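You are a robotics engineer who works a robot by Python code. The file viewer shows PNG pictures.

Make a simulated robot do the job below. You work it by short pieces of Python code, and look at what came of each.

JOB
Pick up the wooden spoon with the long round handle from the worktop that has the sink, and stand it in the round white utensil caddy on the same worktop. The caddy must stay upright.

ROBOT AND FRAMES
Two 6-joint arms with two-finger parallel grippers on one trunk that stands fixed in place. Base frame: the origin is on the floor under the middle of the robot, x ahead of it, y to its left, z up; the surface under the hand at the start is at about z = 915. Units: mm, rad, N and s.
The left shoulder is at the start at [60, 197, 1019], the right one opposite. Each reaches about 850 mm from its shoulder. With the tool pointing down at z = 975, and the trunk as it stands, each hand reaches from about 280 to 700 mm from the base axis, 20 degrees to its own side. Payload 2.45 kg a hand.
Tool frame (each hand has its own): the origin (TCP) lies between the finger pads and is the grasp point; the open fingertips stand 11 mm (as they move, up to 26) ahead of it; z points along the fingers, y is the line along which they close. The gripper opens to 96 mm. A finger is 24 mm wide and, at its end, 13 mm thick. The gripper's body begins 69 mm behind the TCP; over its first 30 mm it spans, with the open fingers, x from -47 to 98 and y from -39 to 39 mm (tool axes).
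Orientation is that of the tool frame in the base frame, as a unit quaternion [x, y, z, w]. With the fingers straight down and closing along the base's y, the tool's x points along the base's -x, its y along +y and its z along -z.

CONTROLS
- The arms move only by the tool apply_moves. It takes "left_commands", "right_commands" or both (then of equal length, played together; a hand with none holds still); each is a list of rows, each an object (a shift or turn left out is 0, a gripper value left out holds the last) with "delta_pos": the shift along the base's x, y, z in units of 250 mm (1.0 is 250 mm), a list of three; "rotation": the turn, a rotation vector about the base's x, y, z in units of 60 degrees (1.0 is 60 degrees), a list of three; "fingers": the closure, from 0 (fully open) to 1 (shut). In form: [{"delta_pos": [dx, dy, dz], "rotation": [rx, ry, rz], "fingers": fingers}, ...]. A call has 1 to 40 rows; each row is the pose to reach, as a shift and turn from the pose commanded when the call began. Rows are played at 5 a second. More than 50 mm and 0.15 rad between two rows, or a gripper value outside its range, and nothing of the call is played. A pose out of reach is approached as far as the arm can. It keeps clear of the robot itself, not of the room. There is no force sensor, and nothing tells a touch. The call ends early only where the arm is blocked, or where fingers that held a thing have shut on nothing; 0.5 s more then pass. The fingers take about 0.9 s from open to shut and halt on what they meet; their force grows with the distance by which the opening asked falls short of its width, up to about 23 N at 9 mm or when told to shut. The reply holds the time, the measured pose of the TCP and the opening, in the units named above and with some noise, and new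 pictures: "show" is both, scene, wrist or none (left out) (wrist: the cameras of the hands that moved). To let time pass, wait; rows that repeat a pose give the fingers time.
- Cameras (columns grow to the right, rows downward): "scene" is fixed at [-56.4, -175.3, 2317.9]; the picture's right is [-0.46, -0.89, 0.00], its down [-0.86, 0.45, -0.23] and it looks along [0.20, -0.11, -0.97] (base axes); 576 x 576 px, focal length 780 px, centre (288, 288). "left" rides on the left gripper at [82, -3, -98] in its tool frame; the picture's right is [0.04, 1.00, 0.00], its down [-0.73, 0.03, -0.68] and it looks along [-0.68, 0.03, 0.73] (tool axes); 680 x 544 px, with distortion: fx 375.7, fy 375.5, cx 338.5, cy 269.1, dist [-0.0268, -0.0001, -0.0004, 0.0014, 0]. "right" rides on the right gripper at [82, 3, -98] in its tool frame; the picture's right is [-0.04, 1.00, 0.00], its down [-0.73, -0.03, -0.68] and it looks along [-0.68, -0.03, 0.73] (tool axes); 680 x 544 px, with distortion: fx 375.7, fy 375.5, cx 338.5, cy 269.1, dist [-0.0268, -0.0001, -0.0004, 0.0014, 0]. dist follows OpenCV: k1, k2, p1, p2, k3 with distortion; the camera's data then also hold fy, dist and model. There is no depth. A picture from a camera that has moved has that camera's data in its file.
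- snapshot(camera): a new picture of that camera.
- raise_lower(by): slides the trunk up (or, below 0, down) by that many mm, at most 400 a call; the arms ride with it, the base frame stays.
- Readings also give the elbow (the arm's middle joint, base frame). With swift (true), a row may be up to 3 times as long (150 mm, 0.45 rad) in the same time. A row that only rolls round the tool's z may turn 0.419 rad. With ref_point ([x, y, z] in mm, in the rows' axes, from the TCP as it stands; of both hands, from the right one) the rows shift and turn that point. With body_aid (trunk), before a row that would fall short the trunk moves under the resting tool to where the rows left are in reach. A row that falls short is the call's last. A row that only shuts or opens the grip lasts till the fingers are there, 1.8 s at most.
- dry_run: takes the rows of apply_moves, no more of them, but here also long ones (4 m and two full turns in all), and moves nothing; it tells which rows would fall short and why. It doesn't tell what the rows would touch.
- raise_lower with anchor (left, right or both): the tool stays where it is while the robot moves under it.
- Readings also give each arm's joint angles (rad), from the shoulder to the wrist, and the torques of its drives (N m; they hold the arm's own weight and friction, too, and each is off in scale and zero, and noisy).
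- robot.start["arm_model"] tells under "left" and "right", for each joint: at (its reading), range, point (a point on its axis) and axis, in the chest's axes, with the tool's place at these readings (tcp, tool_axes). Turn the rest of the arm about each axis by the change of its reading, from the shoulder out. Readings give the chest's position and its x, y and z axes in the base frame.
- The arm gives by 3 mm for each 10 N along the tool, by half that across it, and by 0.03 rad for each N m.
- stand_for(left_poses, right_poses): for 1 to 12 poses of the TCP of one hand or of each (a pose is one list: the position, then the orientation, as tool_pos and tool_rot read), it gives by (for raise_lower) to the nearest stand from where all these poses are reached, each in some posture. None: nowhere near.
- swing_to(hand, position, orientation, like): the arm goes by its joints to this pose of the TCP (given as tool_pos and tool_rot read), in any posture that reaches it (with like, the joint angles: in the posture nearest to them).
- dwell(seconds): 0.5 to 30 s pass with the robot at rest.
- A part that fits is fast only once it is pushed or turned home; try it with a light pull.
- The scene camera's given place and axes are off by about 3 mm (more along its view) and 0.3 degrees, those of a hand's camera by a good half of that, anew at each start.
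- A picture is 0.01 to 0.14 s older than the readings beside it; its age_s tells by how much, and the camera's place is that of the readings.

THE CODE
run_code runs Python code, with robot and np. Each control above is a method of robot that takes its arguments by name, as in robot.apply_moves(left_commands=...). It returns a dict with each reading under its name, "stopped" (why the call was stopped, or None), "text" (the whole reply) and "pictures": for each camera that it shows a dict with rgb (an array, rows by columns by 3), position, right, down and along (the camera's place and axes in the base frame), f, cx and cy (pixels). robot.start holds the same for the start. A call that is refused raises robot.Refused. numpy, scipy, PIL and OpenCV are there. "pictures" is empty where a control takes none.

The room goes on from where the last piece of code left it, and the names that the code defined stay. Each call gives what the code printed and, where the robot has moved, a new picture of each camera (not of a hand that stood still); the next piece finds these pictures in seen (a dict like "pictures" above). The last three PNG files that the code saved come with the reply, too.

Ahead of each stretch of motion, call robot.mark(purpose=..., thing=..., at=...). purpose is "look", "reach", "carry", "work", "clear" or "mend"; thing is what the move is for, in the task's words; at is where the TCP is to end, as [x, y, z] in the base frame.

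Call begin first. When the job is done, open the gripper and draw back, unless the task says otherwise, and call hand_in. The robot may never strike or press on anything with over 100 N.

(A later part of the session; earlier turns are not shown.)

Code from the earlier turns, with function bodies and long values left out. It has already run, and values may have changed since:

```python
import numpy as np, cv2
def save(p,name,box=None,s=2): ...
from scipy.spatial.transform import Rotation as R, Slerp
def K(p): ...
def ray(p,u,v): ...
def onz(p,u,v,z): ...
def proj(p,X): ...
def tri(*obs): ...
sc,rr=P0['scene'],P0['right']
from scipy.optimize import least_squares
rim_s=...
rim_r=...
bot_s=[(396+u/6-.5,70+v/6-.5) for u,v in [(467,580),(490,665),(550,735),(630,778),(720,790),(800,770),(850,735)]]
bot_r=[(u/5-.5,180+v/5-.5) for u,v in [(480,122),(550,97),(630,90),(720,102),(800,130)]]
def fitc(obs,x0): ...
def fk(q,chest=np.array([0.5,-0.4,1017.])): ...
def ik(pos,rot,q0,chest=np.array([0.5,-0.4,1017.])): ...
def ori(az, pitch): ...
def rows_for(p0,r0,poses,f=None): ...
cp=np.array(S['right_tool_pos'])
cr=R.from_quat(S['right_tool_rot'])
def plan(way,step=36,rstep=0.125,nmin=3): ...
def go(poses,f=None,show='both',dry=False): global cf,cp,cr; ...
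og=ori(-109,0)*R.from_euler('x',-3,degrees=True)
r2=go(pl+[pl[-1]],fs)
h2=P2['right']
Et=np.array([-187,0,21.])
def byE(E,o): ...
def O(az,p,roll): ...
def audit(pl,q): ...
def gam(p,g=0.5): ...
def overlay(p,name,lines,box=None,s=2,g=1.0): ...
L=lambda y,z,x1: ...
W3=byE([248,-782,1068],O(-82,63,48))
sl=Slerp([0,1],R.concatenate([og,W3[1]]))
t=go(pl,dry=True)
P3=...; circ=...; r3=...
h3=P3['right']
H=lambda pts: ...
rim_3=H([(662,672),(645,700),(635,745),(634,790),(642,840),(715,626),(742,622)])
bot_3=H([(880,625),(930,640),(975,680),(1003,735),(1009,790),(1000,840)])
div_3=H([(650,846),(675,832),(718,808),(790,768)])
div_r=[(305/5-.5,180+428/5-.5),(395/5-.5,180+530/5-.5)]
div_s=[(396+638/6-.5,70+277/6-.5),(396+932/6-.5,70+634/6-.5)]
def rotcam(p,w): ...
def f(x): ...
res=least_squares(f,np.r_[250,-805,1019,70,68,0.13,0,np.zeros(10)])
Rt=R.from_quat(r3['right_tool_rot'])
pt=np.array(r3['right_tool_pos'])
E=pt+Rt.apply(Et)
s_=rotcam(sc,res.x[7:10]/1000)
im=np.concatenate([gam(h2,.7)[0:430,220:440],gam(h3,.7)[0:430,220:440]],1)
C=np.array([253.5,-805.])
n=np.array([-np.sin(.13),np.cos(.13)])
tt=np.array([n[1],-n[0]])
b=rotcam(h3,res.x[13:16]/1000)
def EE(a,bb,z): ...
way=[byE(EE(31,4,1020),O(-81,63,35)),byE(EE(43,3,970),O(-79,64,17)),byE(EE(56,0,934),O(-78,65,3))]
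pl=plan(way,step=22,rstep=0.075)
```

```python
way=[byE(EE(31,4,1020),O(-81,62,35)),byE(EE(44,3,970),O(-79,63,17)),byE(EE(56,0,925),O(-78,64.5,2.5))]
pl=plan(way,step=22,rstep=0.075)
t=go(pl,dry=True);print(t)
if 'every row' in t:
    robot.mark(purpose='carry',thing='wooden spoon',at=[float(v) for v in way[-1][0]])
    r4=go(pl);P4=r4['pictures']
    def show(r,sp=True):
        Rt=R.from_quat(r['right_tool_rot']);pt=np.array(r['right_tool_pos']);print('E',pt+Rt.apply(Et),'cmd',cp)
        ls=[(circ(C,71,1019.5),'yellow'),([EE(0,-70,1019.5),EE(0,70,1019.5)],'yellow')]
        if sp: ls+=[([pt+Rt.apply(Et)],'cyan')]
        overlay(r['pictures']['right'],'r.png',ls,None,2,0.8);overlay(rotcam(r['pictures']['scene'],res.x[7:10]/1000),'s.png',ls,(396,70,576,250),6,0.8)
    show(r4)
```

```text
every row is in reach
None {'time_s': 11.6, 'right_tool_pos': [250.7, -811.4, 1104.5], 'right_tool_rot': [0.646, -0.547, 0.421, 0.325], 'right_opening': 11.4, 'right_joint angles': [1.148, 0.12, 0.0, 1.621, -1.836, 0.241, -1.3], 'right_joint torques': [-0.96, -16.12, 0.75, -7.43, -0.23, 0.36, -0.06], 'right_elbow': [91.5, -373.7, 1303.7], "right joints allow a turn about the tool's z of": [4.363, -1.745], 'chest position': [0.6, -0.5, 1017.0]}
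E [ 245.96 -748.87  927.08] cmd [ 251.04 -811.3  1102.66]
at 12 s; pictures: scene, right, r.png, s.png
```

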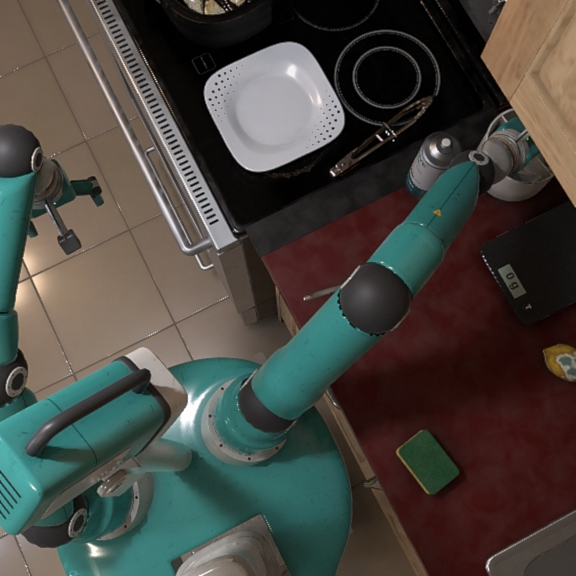

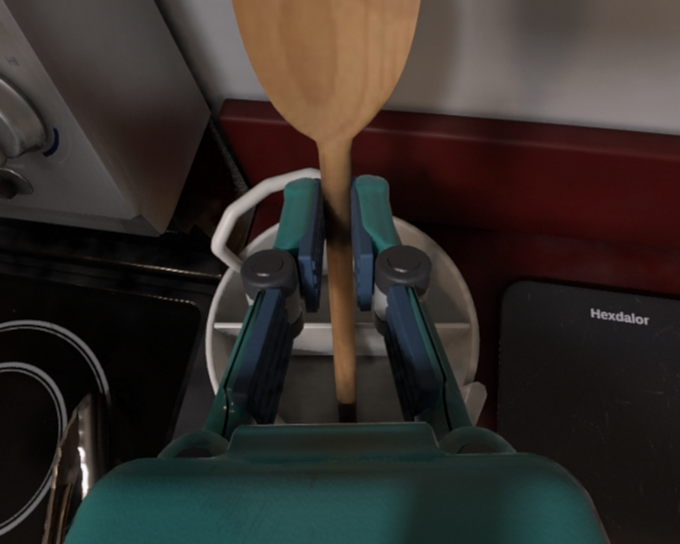

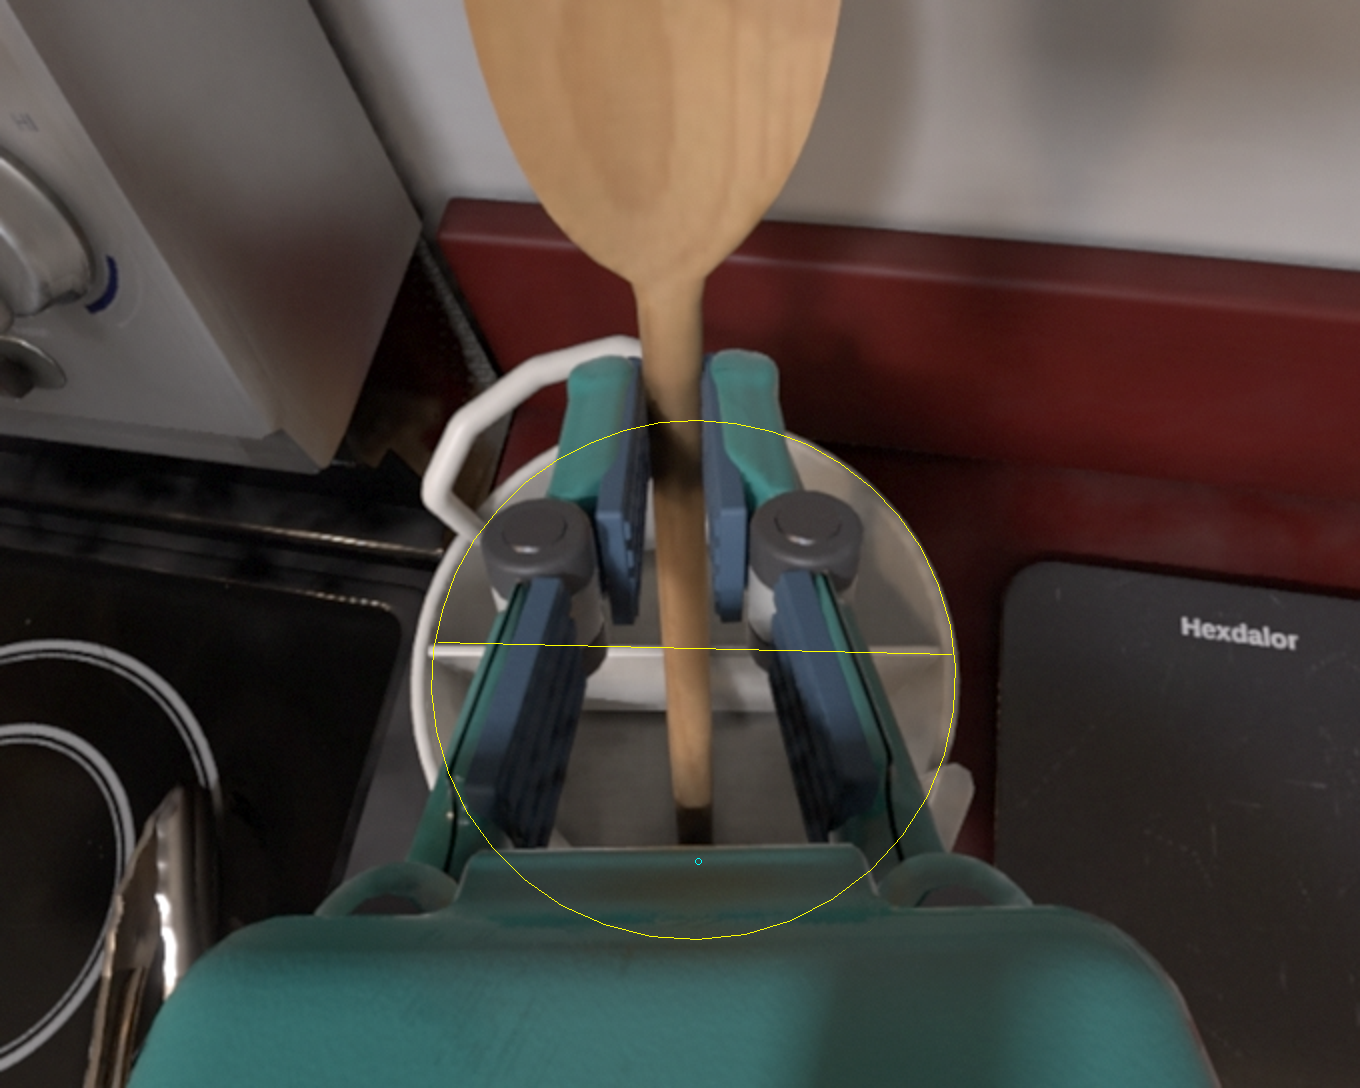

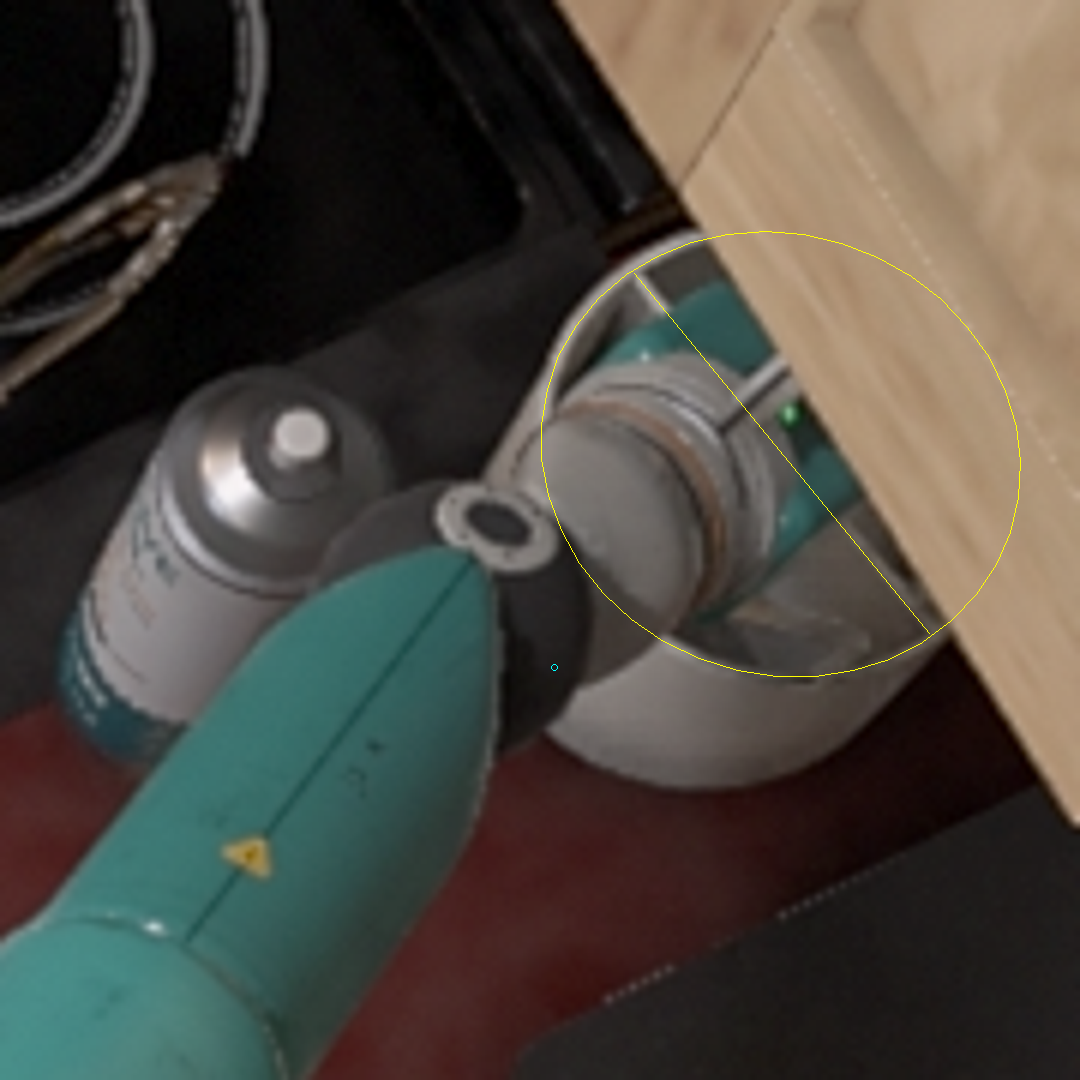

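```python
tgt=cp+[1,-0.5,-4.0]
robot.mark(purpose='carry',thing='wooden spoon',at=[float(v) for v in tgt])
r5=go([(tgt,cr)],show='none')
robot.mark(purpose='clear',thing='wooden spoon',at=[float(v) for v in tgt])
r5=go([(cp,cr)],[0.6]);show(r5,False)
back=[(cp-cr.apply([0,0,55]),cr),(np.array([165,-665,1150.]),O(-72,58,2.5))]
pl=plan(back,step=34);audit(pl,np.array(r5['right_joint angles']));print(go(pl,dry=True))
```

```text
None {'time_s': 12.0, 'right_tool_pos': [251.4, -812.6, 1099.6], 'right_tool_rot': [0.646, -0.547, 0.421, 0.325], 'right_opening': 11.4, 'right_joint angles': [1.147, 0.127, 0.0, 1.623, -1.864, 0.244, -1.271], 'right_joint torques': [-1.65, -16.19, 0.63, -6.83, -0.33, 0.41, 0.01], 'right_elbow': [94.7, -375.7, 1304.7], "right joints allow a turn about the tool's z of": [4.189, -1.745], 'chest position': [0.6, -0.5, 1017.0]}
None {'time_s': 12.8, 'right_tool_pos': [251.9, -812.5, 1099.2], 'right_tool_rot': [0.645, -0.548, 0.421, 0.327], 'right_opening': 38.0, 'right_joint angles': [1.145, 0.127, 0.0, 1.625, -1.866, 0.246, -1.267], 'right_joint torques': [-1.36, -15.5, 0.58, -6.99, -0.37, 0.44, 0.01], 'right_elbow': [94.7, -375.7, 1304.7], "right joints allow a turn about the tool's z of": [4.189, -1.745], 'chest position': [0.6, -0.5, 1017.0]}
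E [ 247.29 -750.37  921.64] cmd [ 252.04 -811.8  1098.66]
q [ 1.13  0.09  1.68 -1.91  0.26 -1.23] E [ 246. -736.  928.] tip [ 258. -861. 1211.] cam [ 233. -747. 1222.] wr [ 209. -602. 1202.] el [  87. -365. 1309.]
q [ 1.11 -0.    1.77 -1.89  0.28 -1.24] E [ 239. -709.  942.] tip [ 252. -834. 1224.] cam [ 227. -720. 1235.] wr [ 203. -575. 1215.] el [  75. -341. 1323.]
q [ 1.11 -0.09  1.85 -1.8   0.26 -1.33] E [ 228. -681.  952.] tip [ 244. -811. 1232.] cam [ 217. -698. 1246.] wr [ 190. -553. 1228.] el [  63. -318. 1333.]
q [ 1.13 -0.18  1.91 -1.62  0.21 -1.53] E [ 211. -652.  962.] tip [ 232. -789. 1239.] cam [ 202. -677. 1255.] wr [ 172. -532. 1241.] el [  50. -292. 1341.]
q [ 1.18 -0.27  1.97 -1.27  0.15 -1.9 ] E [ 189. -624.  971.] tip [ 216. -768. 1244.] cam [ 183. -657. 1263.] wr [ 149. -513. 1254.] el [  39. -264. 1348.]
q [ 1.26 -0.35  2.03 -0.39  0.11 -2.81] E [ 162. -598.  978.] tip [ 195. -747. 1247.] cam [ 160. -638. 1269.] wr [ 122. -495. 1263.] el [  35. -235. 1352.]
q [ 1.32 -0.39  2.05  0.19  0.14 -3.4 ] E [ 148. -585.  980.] tip [ 183. -738. 1247.] cam [ 146. -629. 1271.] wr [ 107. -486. 1267.] el [  37. -221. 1354.]
right hand would fall short: row 7 (row 7: joint 6 at its end (1 is at the shoulder); short by 8.0 mm and 0.017 rad; another posture of the arm reaches the last pose; with body_aid the robot looks for a place from which the rows are in reach)
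at 13 s; pictures: scene, right, r.png, s.png
```

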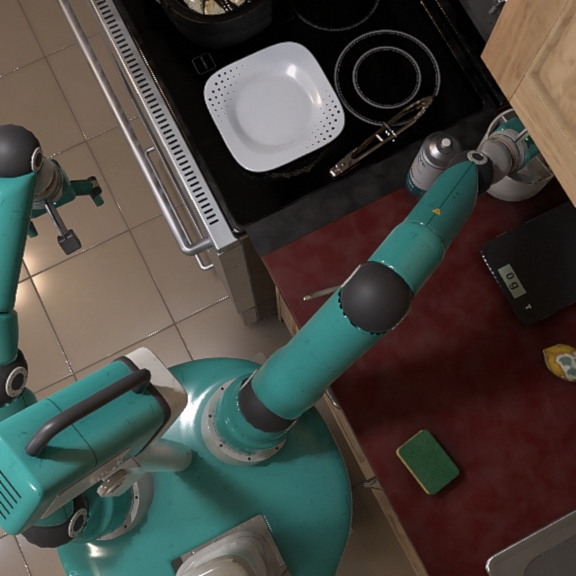

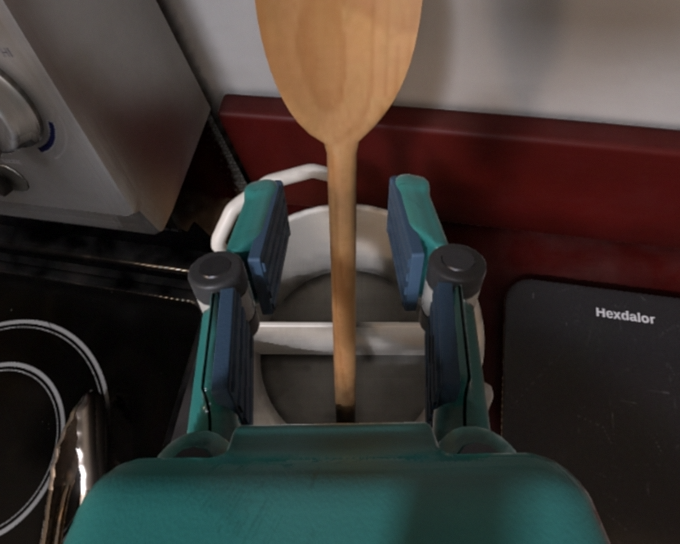

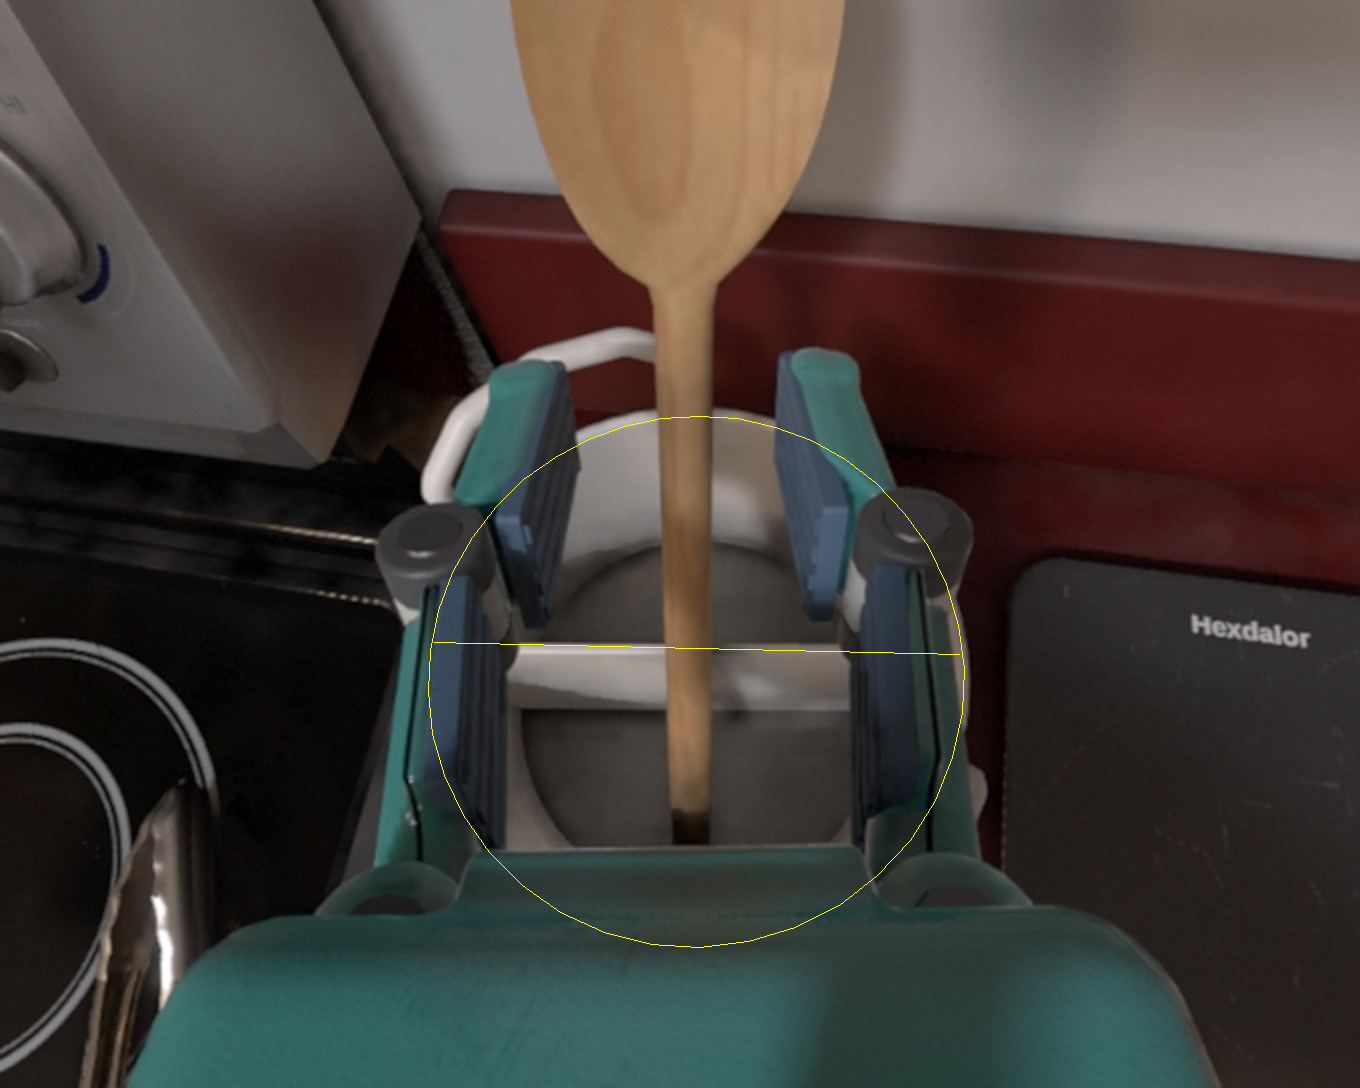

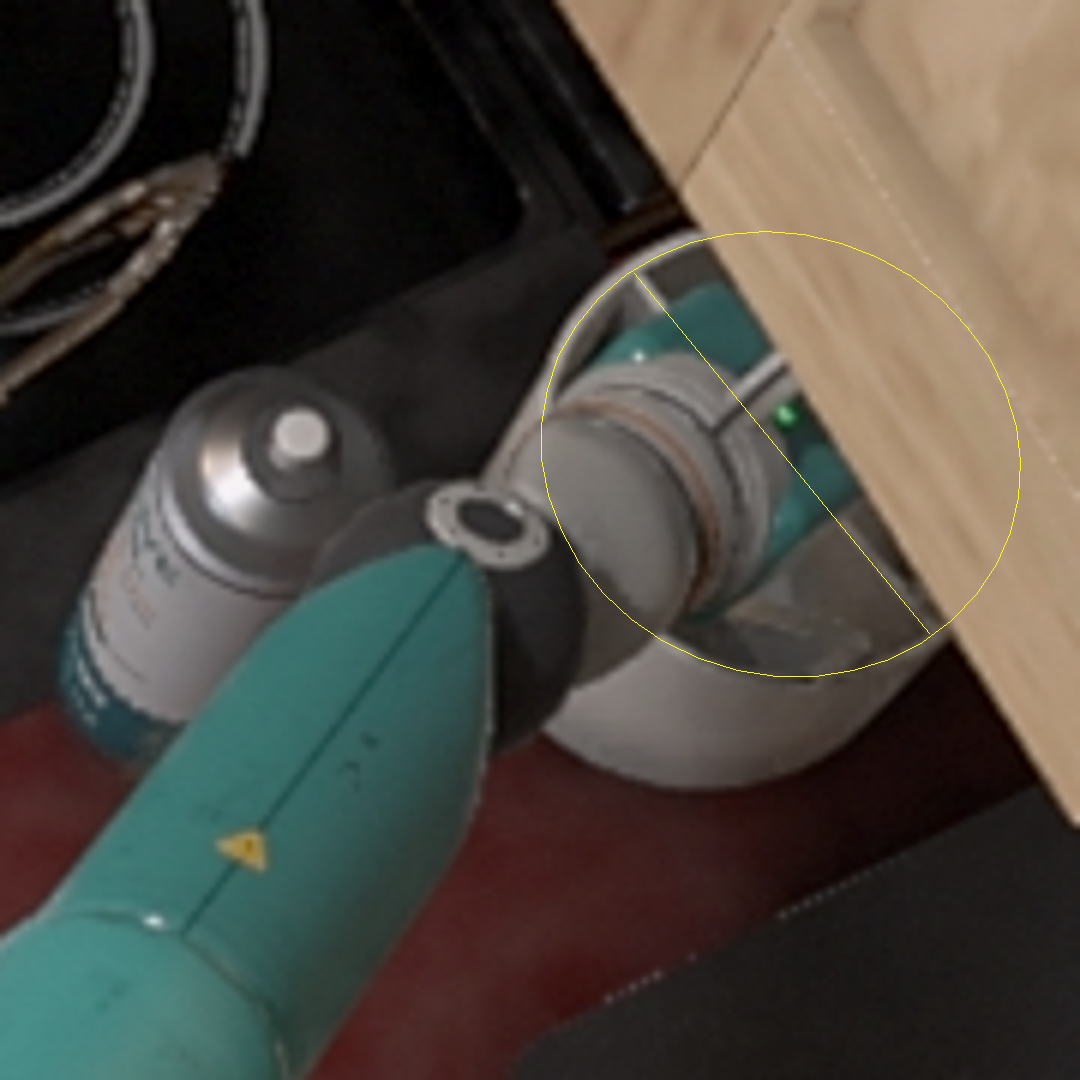

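```python
end=np.array([205,-680,1180.])
pl=plan([(cp-cr.apply([0,0,50]),cr),(end,O(-82,64,2.5))],step=34)
audit(pl,np.array(r5['right_joint angles']));t=go(pl,0.0,dry=True);print(t)
if 'every row' in t:
    robot.mark(purpose='clear',thing='wooden spoon',at=[float(v) for v in end])
    r6=go(pl,0.0);show(r6,False)
```

```text
q [ 1.13  0.08  1.69 -1.92  0.26 -1.21] E [ 245. -735.  928.] tip [ 257. -860. 1210.] cam [ 232. -746. 1221.] wr [ 208. -601. 1201.] el [  87. -365. 1310.]
q [ 1.11 -0.01  1.78 -1.9   0.28 -1.23] E [ 238. -707.  942.] tip [ 251. -832. 1224.] cam [ 225. -718. 1236.] wr [ 201. -573. 1215.] el [  74. -339. 1324.]
q [ 1.08 -0.1   1.86 -1.8   0.33 -1.32] E [ 231. -680.  958.] tip [ 241. -805. 1240.] cam [ 218. -691. 1252.] wr [ 197. -546. 1231.] el [  61. -314. 1334.]
q [ 1.04 -0.19  1.92 -1.68  0.37 -1.43] E [ 222. -653.  975.] tip [ 230. -780. 1257.] cam [ 209. -665. 1269.] wr [ 190. -520. 1249.] el [  46. -289. 1342.]
q [ 1.01 -0.28  1.96 -1.56  0.42 -1.55] E [ 211. -628.  993.] tip [ 216. -756. 1275.] cam [ 198. -641. 1287.] wr [ 182. -495. 1267.] el [  29. -265. 1347.]
q [ 0.99 -0.32  1.98 -1.49  0.45 -1.61] E [ 204. -616. 1003.] tip [ 209. -744. 1284.] cam [ 191. -629. 1296.] wr [ 177. -483. 1277.] el [  20. -253. 1348.]
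every row is in reach
None {'time_s': 14.5, 'right_tool_pos': [204.1, -679.8, 1181.4], 'right_tool_rot': [0.627, -0.57, 0.408, 0.34], 'right_opening': 95.7, 'right_joint angles': [0.991, -0.328, 0.0, 1.972, -1.482, 0.452, -1.623], 'right_joint torques': [-0.91, -7.82, 0.68, -7.34, -0.45, 0.1, -0.05], 'right_elbow': [18.5, -250.6, 1349.4], "right joints allow a turn about the tool's z of": [4.538, -1.396], 'chest position': [0.6, -0.5, 1017.0]}
E [ 203.46 -616.74 1004.1 ] cmd [ 205. -680. 1180.]
at 14 s; pictures: scene, right, r.png, s.png
```

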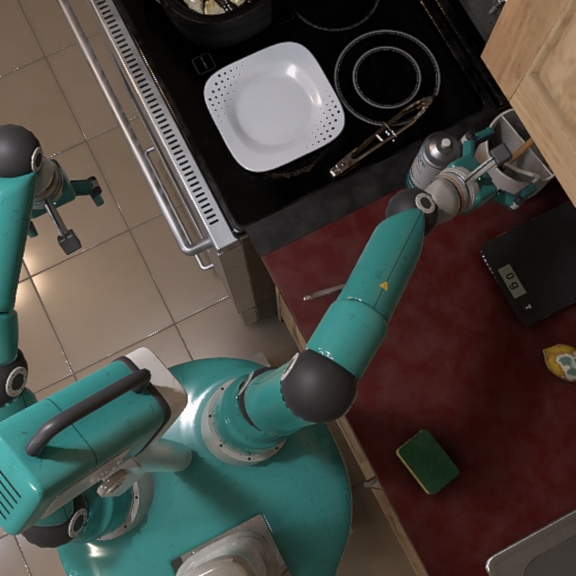

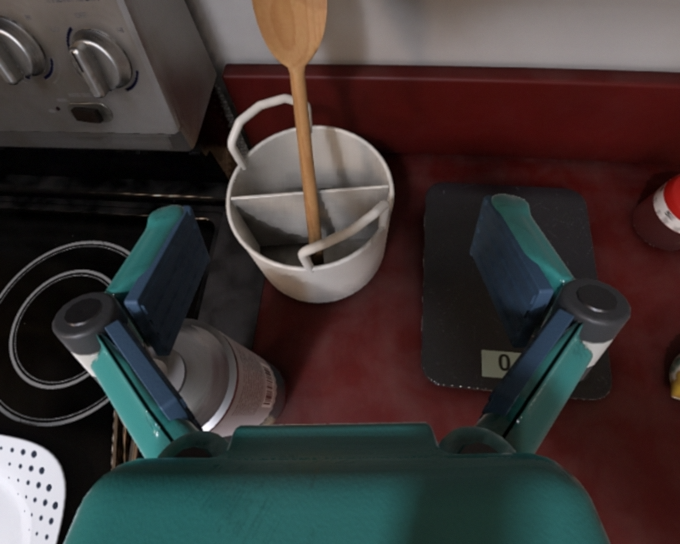

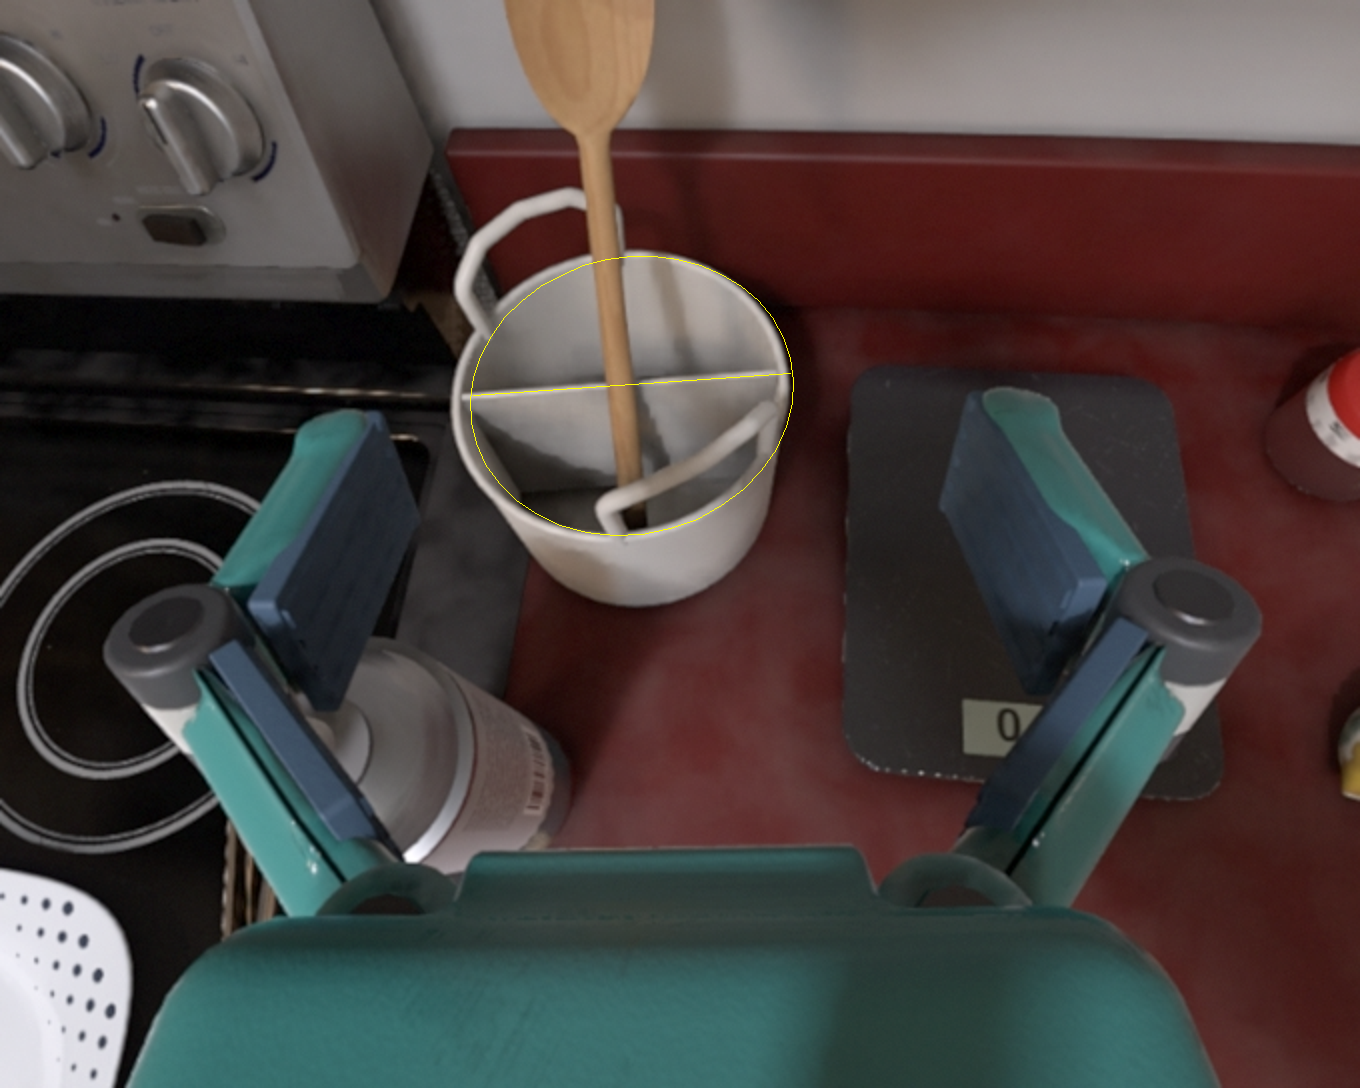

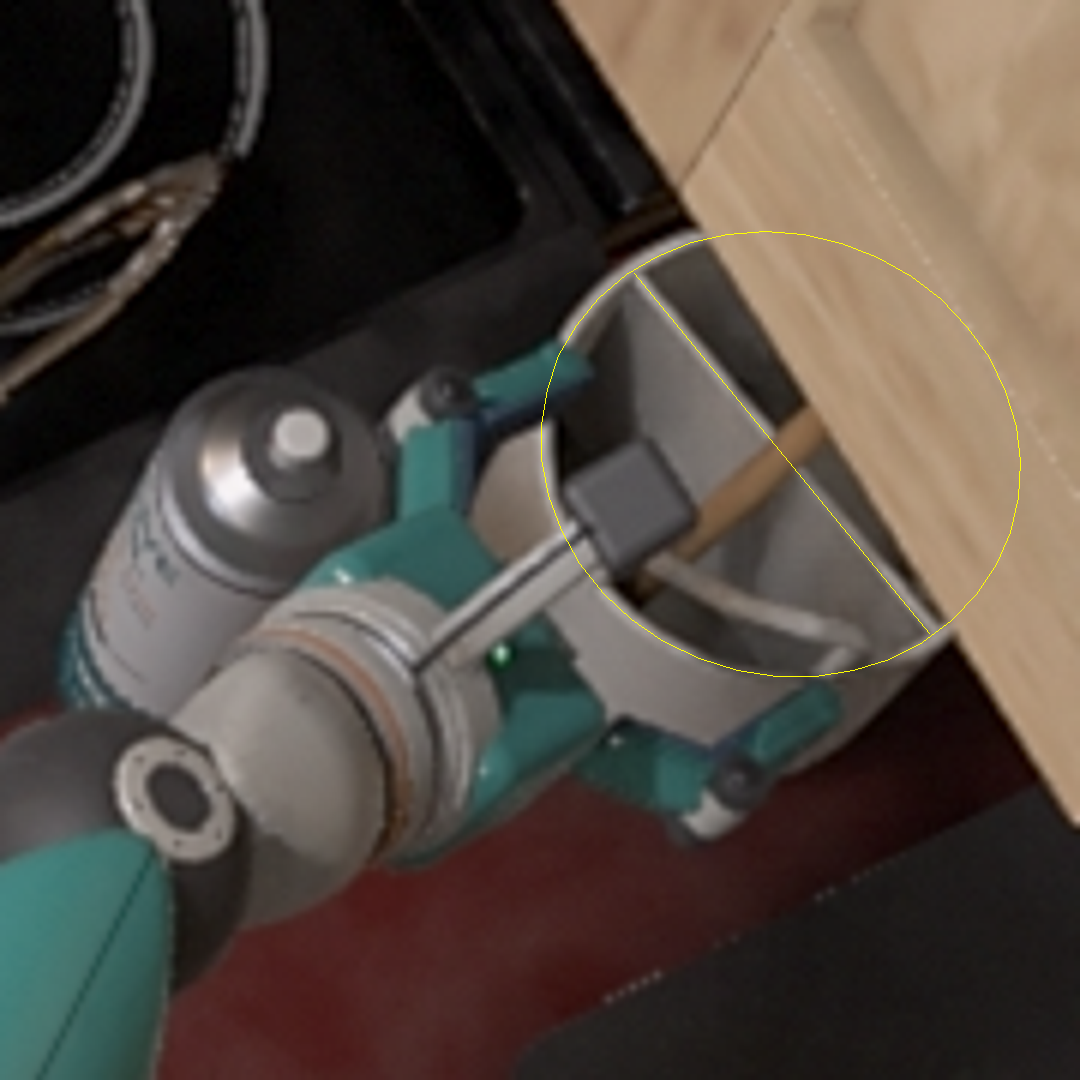

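Request:
hand_in()

```text
Handed in.
```

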